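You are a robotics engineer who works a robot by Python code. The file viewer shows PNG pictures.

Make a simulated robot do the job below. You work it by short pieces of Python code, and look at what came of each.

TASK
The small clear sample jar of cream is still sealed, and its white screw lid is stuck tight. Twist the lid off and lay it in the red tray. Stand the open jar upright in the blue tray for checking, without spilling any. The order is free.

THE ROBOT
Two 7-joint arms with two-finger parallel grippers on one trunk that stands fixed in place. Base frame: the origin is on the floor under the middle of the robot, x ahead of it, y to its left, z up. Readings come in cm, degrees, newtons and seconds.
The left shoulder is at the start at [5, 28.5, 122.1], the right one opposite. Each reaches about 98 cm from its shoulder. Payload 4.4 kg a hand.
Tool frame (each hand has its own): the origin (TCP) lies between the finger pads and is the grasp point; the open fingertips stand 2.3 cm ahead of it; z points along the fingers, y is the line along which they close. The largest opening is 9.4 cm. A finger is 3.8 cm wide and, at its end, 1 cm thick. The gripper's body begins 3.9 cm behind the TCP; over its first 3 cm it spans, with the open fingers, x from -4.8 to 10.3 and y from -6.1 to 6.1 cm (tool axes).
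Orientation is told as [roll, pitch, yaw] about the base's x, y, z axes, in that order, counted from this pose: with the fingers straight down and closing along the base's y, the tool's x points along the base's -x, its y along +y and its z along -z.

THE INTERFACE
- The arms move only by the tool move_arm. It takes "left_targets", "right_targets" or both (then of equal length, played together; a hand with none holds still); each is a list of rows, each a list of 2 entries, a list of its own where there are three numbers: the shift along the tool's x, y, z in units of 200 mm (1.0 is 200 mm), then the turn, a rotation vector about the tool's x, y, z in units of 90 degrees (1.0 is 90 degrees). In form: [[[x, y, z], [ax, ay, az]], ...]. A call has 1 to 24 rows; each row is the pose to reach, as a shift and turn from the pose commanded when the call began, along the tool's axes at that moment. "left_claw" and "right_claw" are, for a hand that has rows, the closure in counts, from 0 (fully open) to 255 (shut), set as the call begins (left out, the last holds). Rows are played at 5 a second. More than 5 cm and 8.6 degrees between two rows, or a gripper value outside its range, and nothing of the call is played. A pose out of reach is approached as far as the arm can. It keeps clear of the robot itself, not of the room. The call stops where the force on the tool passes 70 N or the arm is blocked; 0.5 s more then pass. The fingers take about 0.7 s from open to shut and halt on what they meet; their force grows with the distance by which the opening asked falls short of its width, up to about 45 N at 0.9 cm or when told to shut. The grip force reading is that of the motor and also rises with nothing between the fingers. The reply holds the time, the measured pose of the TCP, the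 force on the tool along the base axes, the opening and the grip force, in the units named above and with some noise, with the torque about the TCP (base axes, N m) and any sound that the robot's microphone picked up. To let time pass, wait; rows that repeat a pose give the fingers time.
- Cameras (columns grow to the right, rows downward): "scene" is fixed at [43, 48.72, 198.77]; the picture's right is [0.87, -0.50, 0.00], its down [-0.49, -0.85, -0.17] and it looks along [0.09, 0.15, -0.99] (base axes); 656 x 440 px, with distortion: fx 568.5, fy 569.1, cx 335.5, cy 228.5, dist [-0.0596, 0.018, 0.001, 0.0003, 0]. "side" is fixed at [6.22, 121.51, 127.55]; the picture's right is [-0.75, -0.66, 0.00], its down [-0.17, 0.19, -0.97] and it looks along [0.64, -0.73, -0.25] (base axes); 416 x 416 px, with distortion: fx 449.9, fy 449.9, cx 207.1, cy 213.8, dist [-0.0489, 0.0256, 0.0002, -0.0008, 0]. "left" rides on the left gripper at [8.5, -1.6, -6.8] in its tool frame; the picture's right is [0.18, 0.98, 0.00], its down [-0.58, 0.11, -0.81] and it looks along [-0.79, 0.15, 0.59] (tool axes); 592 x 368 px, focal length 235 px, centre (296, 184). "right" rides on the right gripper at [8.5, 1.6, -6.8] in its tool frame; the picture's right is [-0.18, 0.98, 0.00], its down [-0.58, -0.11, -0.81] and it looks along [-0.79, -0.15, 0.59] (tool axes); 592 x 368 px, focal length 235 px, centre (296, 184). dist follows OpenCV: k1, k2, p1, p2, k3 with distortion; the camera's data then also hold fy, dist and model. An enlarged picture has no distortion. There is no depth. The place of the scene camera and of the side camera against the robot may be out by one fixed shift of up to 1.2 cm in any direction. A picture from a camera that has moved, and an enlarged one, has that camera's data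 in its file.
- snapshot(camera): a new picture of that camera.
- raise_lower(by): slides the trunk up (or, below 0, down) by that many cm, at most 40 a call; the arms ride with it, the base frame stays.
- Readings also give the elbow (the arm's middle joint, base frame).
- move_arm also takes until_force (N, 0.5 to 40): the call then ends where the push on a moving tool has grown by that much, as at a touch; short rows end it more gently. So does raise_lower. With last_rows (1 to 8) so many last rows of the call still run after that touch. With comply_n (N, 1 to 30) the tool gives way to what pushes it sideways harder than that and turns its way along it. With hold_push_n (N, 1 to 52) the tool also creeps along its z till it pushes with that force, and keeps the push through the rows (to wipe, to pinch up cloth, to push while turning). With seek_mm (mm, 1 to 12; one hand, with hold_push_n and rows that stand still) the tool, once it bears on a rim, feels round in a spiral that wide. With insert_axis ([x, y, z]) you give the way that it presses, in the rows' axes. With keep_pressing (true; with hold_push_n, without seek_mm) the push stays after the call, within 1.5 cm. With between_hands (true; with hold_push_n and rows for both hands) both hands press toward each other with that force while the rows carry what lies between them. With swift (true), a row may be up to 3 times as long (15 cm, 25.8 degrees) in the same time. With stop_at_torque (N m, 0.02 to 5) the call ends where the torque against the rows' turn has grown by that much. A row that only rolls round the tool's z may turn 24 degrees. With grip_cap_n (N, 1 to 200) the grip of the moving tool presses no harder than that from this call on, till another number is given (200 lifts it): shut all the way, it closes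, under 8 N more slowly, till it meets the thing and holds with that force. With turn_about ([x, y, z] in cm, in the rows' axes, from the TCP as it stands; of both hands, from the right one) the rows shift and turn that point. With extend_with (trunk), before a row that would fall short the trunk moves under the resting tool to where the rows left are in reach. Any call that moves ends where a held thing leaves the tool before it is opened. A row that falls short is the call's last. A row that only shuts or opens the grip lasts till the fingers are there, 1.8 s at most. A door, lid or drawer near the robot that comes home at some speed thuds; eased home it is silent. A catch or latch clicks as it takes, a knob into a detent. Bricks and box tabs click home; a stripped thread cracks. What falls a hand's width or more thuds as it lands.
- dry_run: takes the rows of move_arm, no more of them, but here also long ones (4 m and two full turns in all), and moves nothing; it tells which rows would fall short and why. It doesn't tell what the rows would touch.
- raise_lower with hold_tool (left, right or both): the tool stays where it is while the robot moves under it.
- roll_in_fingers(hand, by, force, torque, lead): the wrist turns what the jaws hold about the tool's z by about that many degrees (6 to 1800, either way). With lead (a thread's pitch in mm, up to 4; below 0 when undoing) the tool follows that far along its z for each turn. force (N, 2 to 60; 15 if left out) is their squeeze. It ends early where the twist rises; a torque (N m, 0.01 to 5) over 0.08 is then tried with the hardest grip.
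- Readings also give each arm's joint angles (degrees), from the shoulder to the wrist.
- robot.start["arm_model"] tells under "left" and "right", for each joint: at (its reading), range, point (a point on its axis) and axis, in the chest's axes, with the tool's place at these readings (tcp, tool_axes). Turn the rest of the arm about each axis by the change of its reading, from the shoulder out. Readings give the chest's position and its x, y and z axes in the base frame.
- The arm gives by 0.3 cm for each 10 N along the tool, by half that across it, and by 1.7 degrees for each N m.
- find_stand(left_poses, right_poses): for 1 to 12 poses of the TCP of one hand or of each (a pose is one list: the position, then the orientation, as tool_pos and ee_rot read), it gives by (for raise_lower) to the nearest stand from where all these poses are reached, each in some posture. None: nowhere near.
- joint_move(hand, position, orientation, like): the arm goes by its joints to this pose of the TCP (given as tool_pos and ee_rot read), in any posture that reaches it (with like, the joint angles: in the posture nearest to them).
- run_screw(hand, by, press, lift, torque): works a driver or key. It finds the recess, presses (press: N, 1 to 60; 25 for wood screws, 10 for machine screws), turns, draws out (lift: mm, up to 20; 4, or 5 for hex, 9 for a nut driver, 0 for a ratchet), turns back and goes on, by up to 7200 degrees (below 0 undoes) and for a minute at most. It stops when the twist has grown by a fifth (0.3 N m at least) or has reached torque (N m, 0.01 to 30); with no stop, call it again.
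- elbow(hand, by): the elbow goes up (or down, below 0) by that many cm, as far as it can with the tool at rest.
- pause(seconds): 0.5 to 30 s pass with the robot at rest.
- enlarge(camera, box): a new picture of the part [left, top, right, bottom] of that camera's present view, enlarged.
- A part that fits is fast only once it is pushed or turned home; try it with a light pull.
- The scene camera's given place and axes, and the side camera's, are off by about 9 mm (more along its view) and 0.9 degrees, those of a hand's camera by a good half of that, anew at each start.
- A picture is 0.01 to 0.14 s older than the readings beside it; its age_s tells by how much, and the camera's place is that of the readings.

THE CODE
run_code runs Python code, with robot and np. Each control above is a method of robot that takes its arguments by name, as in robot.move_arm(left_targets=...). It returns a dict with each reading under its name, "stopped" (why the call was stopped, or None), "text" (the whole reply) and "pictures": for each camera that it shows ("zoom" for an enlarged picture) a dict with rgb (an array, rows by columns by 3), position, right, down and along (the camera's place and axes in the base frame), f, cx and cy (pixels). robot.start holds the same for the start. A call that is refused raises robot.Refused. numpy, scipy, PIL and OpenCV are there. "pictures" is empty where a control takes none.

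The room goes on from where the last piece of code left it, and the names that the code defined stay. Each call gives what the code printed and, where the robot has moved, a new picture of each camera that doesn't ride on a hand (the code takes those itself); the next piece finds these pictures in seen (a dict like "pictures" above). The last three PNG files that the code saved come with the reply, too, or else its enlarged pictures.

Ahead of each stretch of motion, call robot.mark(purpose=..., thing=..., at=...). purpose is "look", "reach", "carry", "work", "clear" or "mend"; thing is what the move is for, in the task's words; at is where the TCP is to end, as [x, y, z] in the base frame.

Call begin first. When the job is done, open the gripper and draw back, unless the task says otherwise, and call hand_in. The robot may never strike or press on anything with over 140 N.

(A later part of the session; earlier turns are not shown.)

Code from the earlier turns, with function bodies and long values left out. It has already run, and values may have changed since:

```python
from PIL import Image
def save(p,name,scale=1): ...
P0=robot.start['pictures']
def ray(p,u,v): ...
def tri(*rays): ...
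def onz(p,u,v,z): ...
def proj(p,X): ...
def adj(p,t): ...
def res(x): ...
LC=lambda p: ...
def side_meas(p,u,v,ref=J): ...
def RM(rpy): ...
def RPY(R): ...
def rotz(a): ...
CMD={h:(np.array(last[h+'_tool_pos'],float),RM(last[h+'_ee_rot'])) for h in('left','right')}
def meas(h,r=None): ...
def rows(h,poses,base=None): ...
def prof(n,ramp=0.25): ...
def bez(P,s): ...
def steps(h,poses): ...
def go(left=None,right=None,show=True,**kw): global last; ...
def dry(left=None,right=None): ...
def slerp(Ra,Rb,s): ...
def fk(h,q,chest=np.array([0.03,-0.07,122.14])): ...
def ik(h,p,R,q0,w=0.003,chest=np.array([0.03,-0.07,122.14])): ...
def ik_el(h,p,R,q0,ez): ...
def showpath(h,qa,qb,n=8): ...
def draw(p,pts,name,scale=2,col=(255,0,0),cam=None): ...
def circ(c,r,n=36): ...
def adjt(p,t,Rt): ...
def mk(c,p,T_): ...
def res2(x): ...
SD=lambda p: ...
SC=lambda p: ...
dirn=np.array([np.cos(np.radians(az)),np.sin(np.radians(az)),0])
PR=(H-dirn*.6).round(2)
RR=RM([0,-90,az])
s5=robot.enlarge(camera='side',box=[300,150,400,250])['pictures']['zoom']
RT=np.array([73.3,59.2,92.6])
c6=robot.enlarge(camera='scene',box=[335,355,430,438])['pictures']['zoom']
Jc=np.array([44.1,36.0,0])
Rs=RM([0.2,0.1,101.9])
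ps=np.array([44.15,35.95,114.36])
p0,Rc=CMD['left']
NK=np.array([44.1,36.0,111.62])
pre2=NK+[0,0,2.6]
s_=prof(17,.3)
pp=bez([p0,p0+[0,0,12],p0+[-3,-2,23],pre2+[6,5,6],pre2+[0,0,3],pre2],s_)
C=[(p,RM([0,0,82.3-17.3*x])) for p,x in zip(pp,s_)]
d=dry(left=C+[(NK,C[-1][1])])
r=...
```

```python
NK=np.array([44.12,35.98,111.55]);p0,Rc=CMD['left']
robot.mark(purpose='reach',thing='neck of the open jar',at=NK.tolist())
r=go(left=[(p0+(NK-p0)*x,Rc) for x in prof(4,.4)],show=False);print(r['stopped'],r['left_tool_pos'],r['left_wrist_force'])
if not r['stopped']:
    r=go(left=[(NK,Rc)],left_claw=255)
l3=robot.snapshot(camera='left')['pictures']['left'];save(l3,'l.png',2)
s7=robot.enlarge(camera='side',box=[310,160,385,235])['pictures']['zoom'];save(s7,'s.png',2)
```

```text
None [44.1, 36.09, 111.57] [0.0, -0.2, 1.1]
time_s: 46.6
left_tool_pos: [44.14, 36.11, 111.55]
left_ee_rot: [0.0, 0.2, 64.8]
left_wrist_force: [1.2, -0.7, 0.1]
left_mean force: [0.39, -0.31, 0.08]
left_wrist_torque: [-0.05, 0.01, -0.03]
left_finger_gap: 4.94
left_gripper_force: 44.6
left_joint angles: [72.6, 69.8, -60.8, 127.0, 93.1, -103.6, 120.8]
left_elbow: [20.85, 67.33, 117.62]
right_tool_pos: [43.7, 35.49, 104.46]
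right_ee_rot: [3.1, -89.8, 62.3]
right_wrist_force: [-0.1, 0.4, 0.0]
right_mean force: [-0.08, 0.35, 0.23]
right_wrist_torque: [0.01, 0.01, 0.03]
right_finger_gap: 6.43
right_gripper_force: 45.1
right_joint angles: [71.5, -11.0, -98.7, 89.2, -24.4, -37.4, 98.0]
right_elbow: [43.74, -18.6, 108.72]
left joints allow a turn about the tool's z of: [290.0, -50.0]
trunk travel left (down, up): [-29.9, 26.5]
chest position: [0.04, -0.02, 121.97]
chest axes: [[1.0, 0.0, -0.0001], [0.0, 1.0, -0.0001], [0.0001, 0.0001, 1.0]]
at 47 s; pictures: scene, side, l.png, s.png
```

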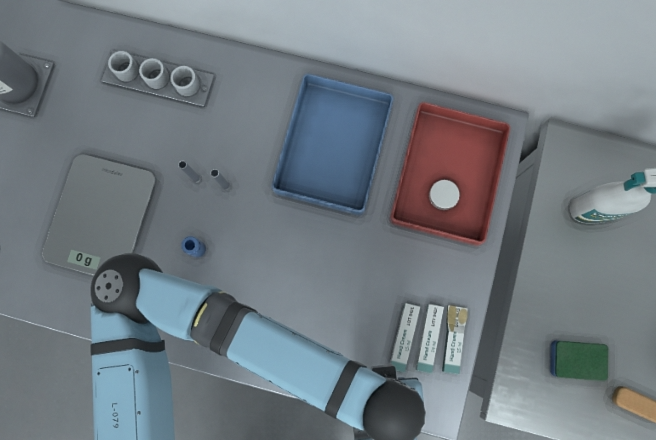

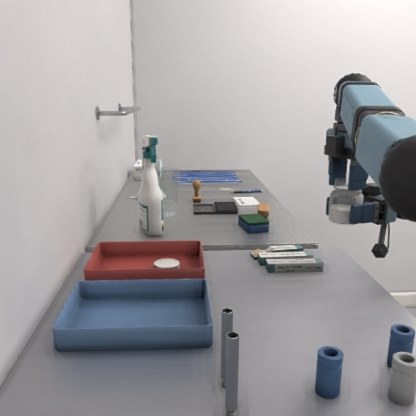

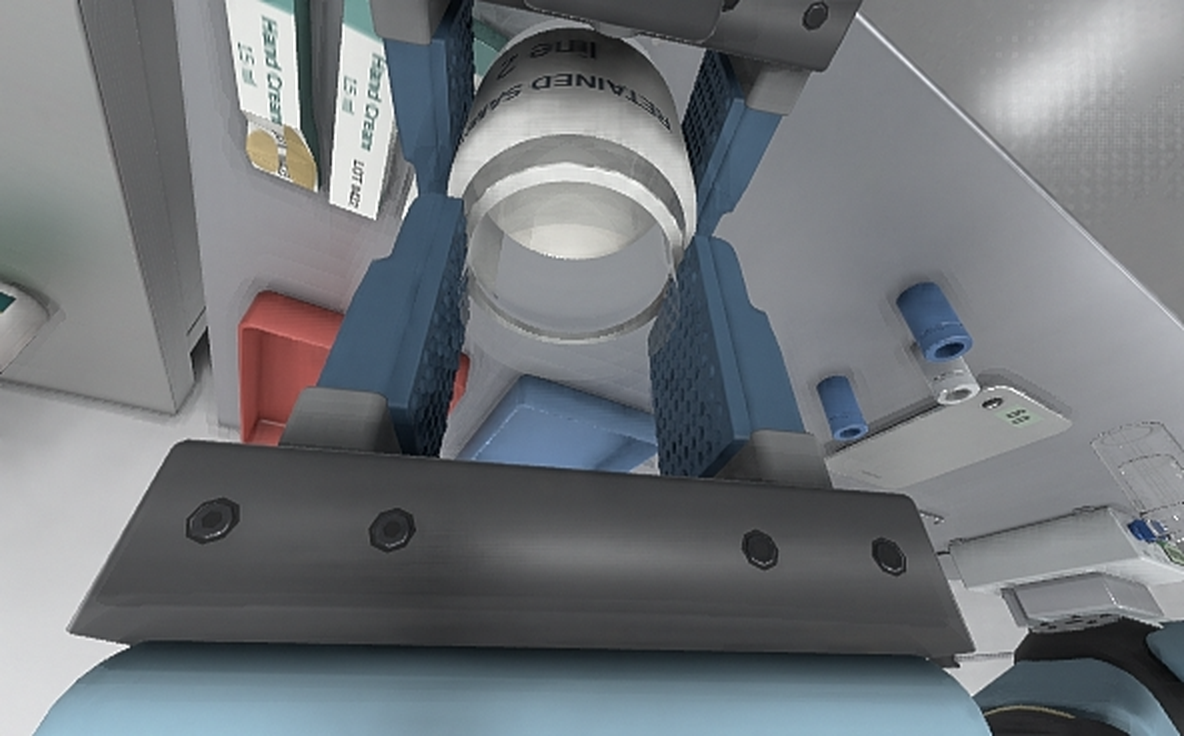

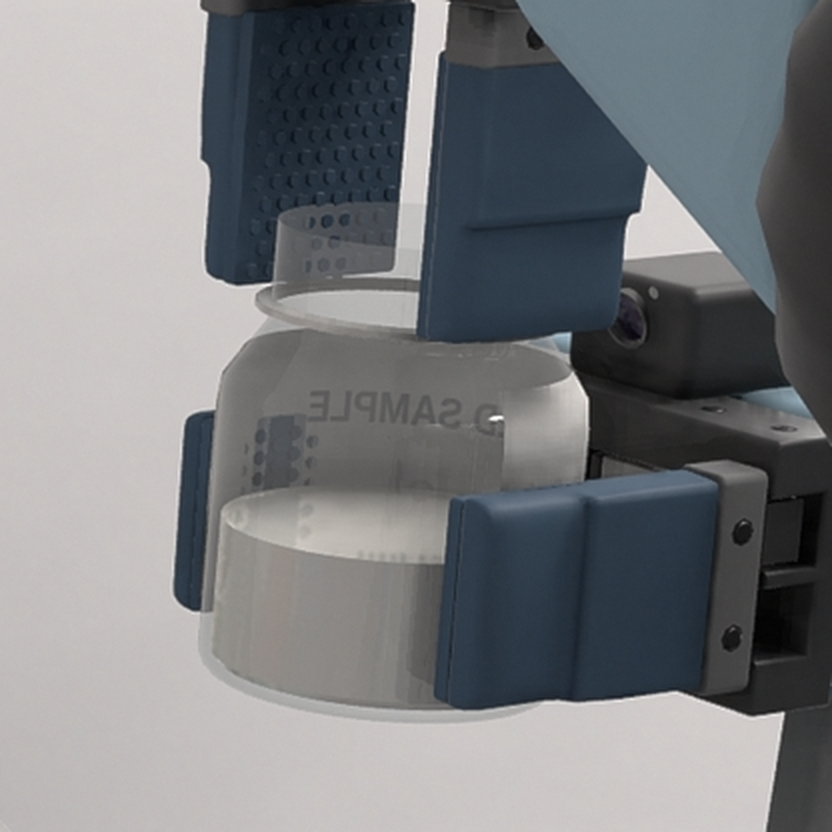

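```python
p0,Rc=CMD['left'];BT=np.array([59.2,77.4,100.05])
s_=prof(22,.3)
pp=bez([p0,p0+dirn*14,p0+dirn*30+[0,0,-2],BT+[0,0,10],BT+[0,0,7],BT+[0,0,1.2]],s_)
C=[(p,Rc) for p in pp]
print(steps('left',C));print(np.c_[pp,(pp[:,0]+pp[:,1])*.7071,pp[:,2]-9.55].round(1));d=dry(left=C+[(BT-[0,0,.5],Rc)])
if 'every row' in d['text']:
    robot.mark(purpose='clear',thing='open jar, handed to the left hand',at=PR.tolist())
    r=go(right=[(PR,RR)],right_claw=0,show=False);print(r['stopped'],r['right_finger_gap'],r['left_finger_gap'],r['left_wrist_force'])
    l3=robot.snapshot(camera='left')['pictures']['left'];save(l3,'l.png',2)
```

```text
[2.85 0.  ]
[[ 44.3  36.3 111.5  57.  102. ]
 [ 44.7  37.2 111.5  57.9 102. ]
 [ 45.4  38.6 111.5  59.4 102. ]
 [ 46.2  40.5 111.5  61.4 101.9]
 [ 47.3  42.8 111.4  63.7 101.8]
 [ 48.4  45.3 111.3  66.3 101.7]
 [ 49.5  47.9 111.1  68.9 101.6]
 [ 50.6  50.6 110.9  71.5 101.4]
 [ 51.7  53.2 110.8  74.1 101.2]
 [ 52.7  55.8 110.6  76.7 101. ]
 [ 53.7  58.5 110.4  79.3 100.8]
 [ 54.6  61.2 110.1  81.9 100.6]
 [ 55.5  63.9 109.8  84.4 100.3]
 [ 56.4  66.6 109.5  86.9 100. ]
 [ 57.2  69.3 109.1  89.4  99.5]
 [ 57.9  71.9 108.5  91.8  98.9]
 [ 58.5  74.4 107.6  94.   98. ]
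 [ 59.   76.4 106.1  95.7  96.5]
 [ 59.2  77.2 104.2  96.4  94.6]
 [ 59.2  77.4 102.6  96.6  93. ]
 [ 59.2  77.4 101.6  96.6  92. ]
 [ 59.2  77.4 101.2  96.6  91.7]]
every row is in reach
None 9.39 4.94 [-0.4, 0.0, -0.1]
at 47 s; pictures: scene, side, l.png
```

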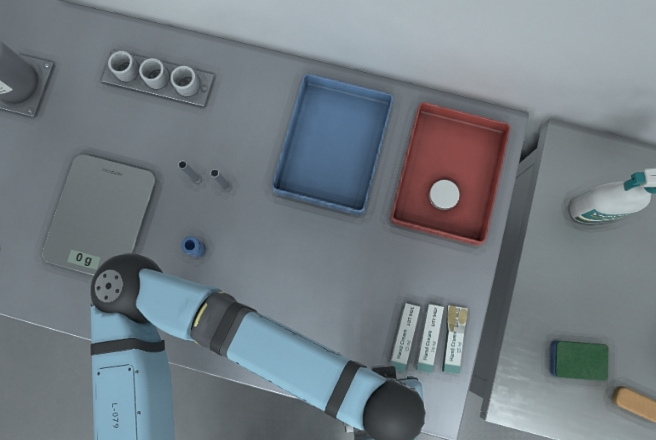

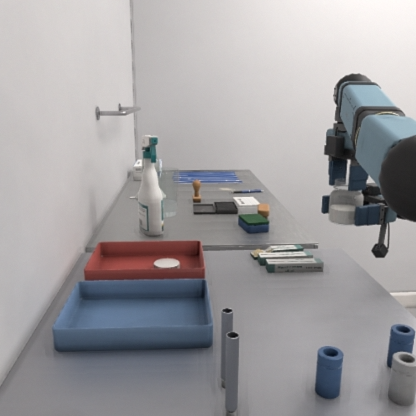

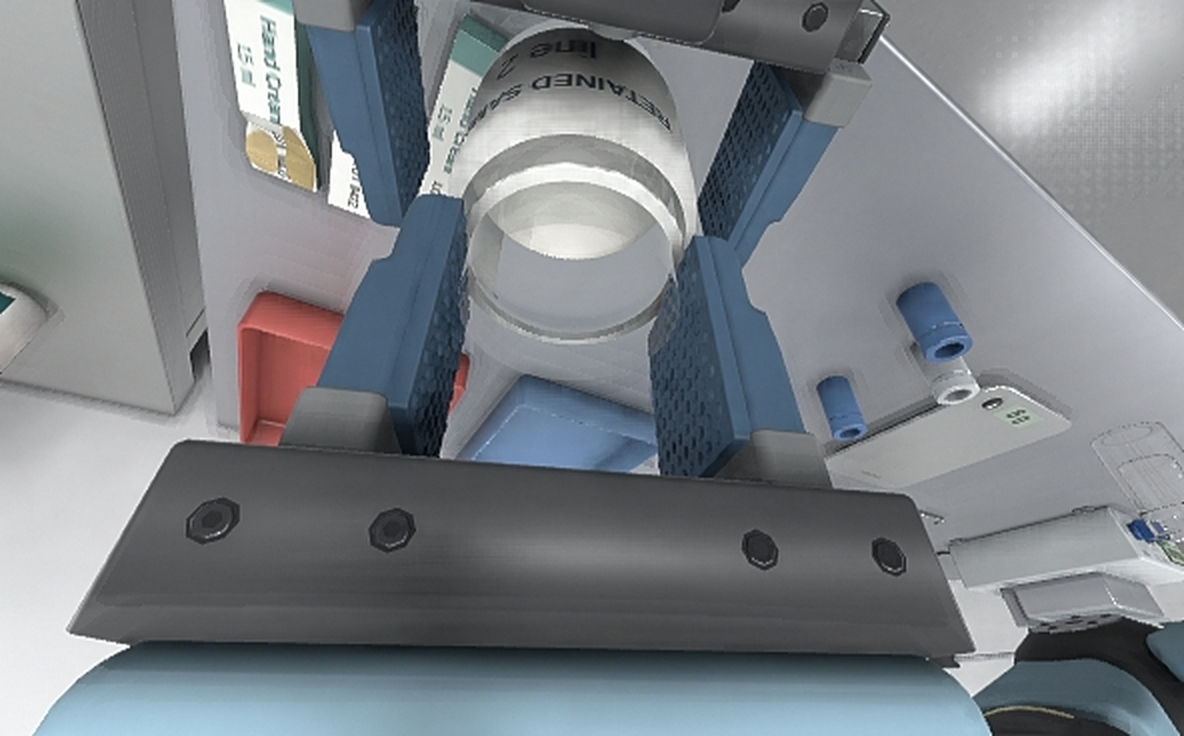

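```python
robot.mark(purpose='carry',thing='open jar, into the blue tray',at=BT.tolist())
r=go(left=C,show=False);print(r['stopped'],r['left_tool_pos'],r['left_finger_gap'],r['left_wrist_force'],r['left_joint angles'])
if not r['stopped']:
    p0,Rc=CMD['left']
    r=go(left=[(p0-[0,0,z],Rc) for z in np.arange(1,11)*.2],until_force=2.5)
l3=robot.snapshot(camera='left')['pictures']['left'];save(l3,'l.png',2)
s7=robot.enlarge(camera='side',box=[90,230,200,340])['pictures']['zoom'];save(s7,'s.png',2)
```

```text
None [59.34, 77.51, 101.12] 4.94 [-0.7, 0.1, -1.1] [67.5, 69.2, -62.2, 59.0, 80.1, -91.6, 52.6]
time_s: 54.2
left_tool_pos: [59.38, 77.43, 100.17]
left_ee_rot: [0.0, 0.2, 64.8]
left_wrist_force: [-0.3, 1.7, 1.3]
left_wrist_torque: [-0.02, 0.04, -0.02]
left_finger_gap: 4.94
left_gripper_force: 44.2
left_joint angles: [66.4, 69.0, -62.2, 58.7, 80.2, -90.6, 52.5]
left_elbow: [20.63, 66.98, 116.22]
right_tool_pos: [43.69, 35.49, 104.46]
right_ee_rot: [4.2, -89.7, 61.1]
right_wrist_force: [-0.2, -0.4, 0.3]
right_wrist_torque: [-0.01, 0.02, 0.03]
right_finger_gap: 9.39
right_gripper_force: 0.0
right_joint angles: [71.3, -11.0, -98.7, 89.1, -24.6, -37.3, 98.0]
right_elbow: [43.74, -18.6, 108.72]
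left joints allow a turn about the tool's z of: [220.0, -120.0]
trunk travel left (down, up): [-30.0, 26.3]
chest position: [0.02, -0.04, 122.06]
chest axes: [[1.0, 0.0, 0.0001], [0.0, 1.0, 0.0001], [-0.0001, -0.0001, 1.0]]
stopped in row 8 (left hand): the force on the tool changed by as much as was asked; the commanded pose now lies on the row's line, as far along as the tool got
at 54 s; pictures: scene, side, l.png, s.png
```

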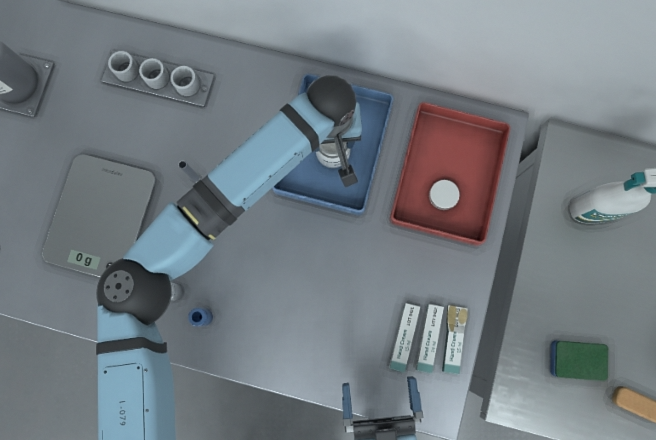

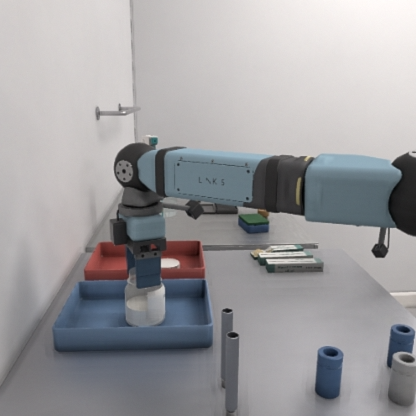

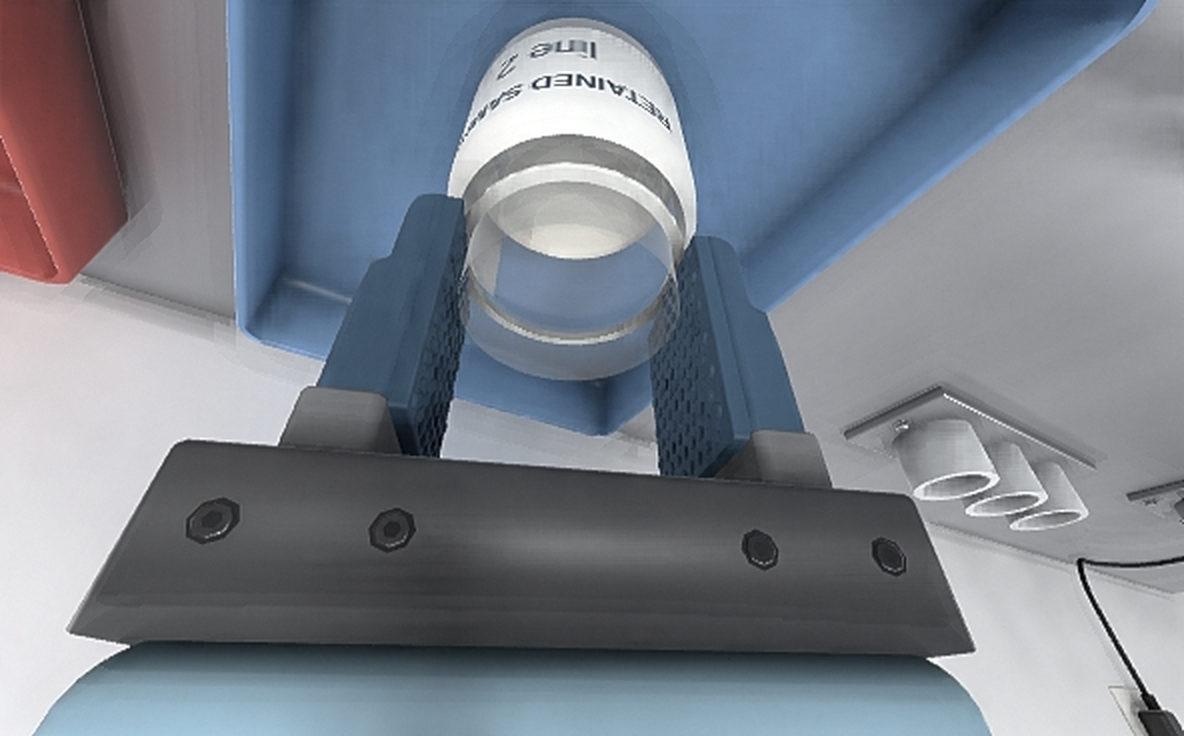

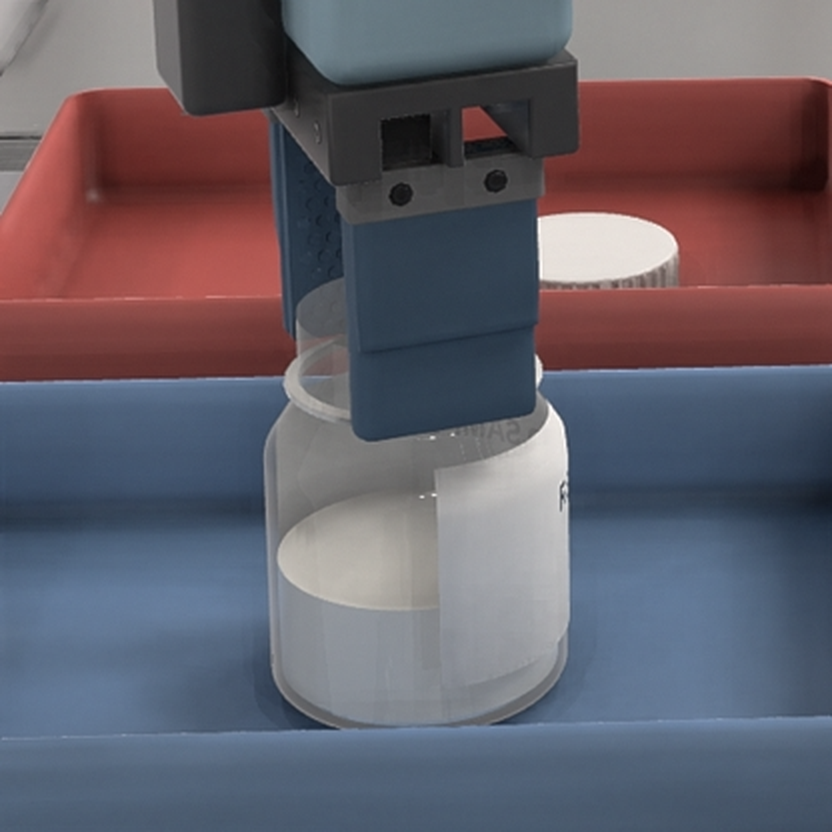

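```python
p0,Rc=CMD['left'];E=np.array([49.,62.,115.])
s_=prof(10,.35)
pp=bez([p0,p0+[0,0,9],p0+[0,0,15],E],s_)
C=[(p,Rc) for p in pp];print(steps('left',C),pp[:4].round(1));d=dry(left=C)
robot.mark(purpose='clear',thing='open jar in the blue tray',at=E.tolist())
r=go(left=[(p0,Rc)],left_claw=0,show=False);print(r['left_finger_gap'])
r=go(left=C)
c8=robot.enlarge(camera='scene',box=[260,60,530,260])['pictures']['zoom'];save(c8,'c.png',1.7)
s8=robot.enlarge(camera='side',box=[45,215,225,365])['pictures']['zoom'];save(s8,'s.png',2.2)
f=robot.snapshot(camera='scene')['pictures']['scene']
Image.fromarray(np.hstack([P0['scene']['rgb'],f['rgb']])).save('cmp.png')
```

```text
[3.81 0.  ] [[ 59.4  77.4 101. ]
 [ 59.4  77.4 103.4]
 [ 59.2  77.1 106.8]
 [ 58.4  76.  110.3]]
every row is in reach
9.35
time_s: 57.4
left_tool_pos: [48.93, 62.06, 114.86]
left_ee_rot: [-0.1, -0.3, 64.9]
left_wrist_force: [1.1, -0.2, 0.5]
left_wrist_torque: [-0.01, 0.02, 0.03]
left_finger_gap: 9.35
left_gripper_force: 0.2
left_joint angles: [68.6, 84.2, -54.6, 99.7, 90.2, -104.1, 79.7]
left_elbow: [10.79, 70.22, 121.01]
right_tool_pos: [43.69, 35.49, 104.46]
right_ee_rot: [4.2, -89.7, 61.0]
right_wrist_force: [0.1, -0.7, 0.5]
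right_wrist_torque: [-0.03, 0.0, 0.0]
right_finger_gap: 9.39
right_gripper_force: 0.1
right_joint angles: [71.3, -11.0, -98.7, 89.1, -24.6, -37.3, 98.0]
right_elbow: [43.74, -18.6, 108.72]
left joints allow a turn about the tool's z of: [250.0, -90.0]
trunk travel left (down, up): [-30.0, 26.3]
chest position: [0.03, -0.03, 122.06]
chest axes: [[1.0, 0.0, 0.0], [0.0, 1.0, 0.0], [0.0, 0.0, 1.0]]
at 57 s; pictures: scene, side, c.png, s.png, cmp.png
```

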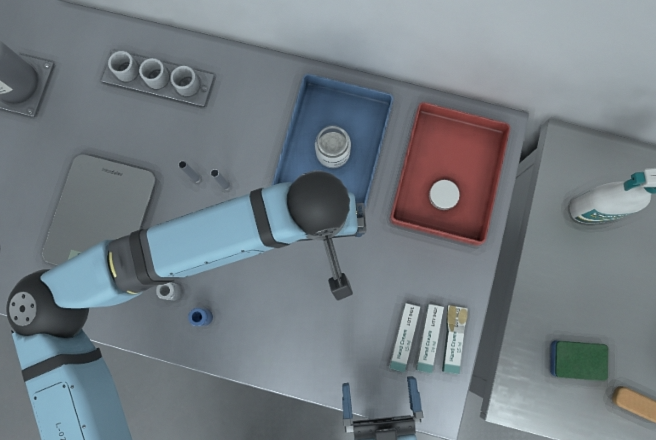

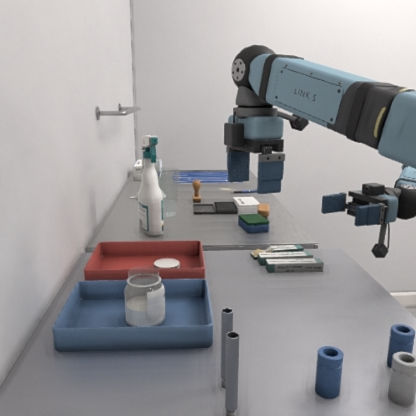

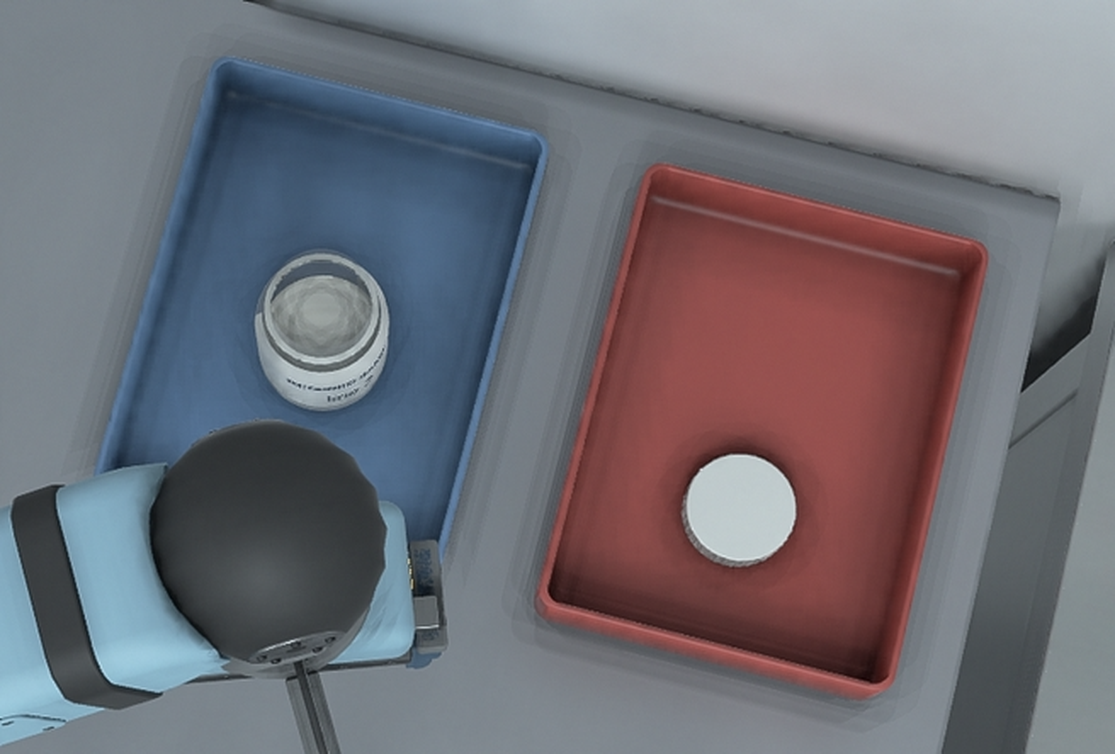

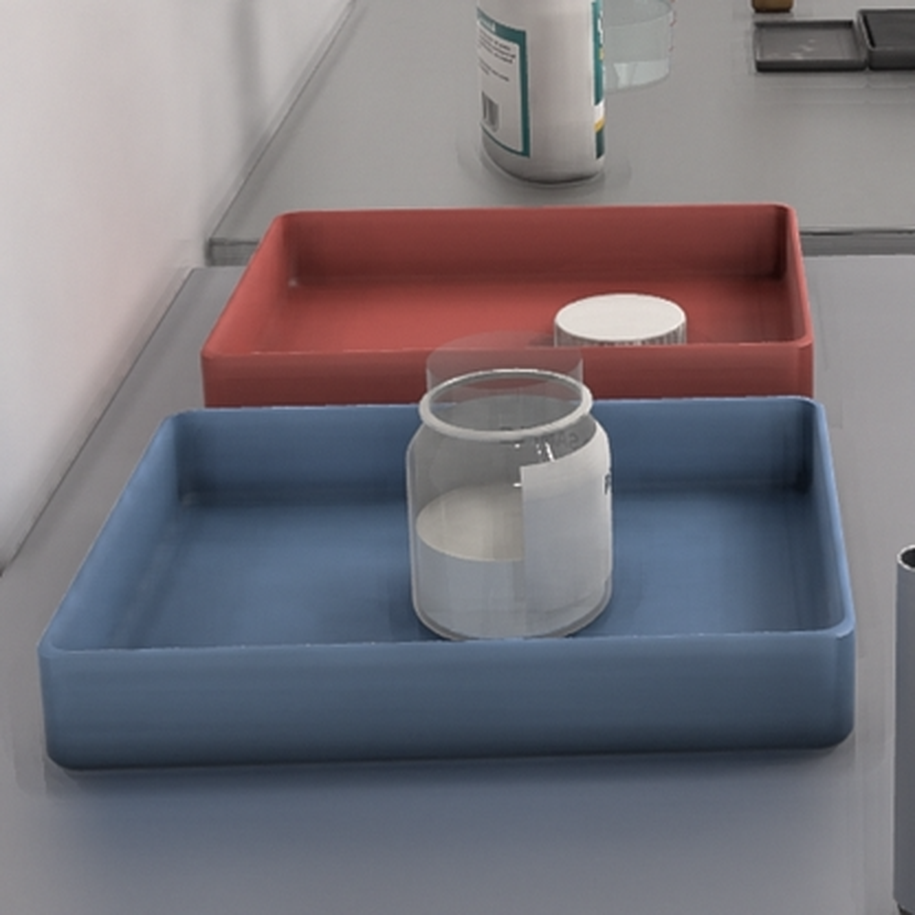

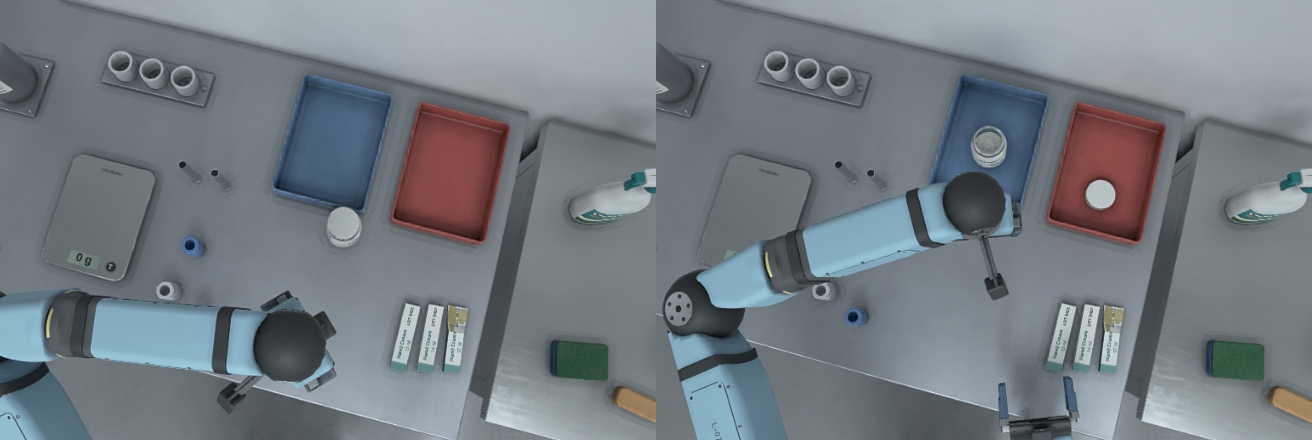

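Request:
hand_in()

```text
Handed in.
```

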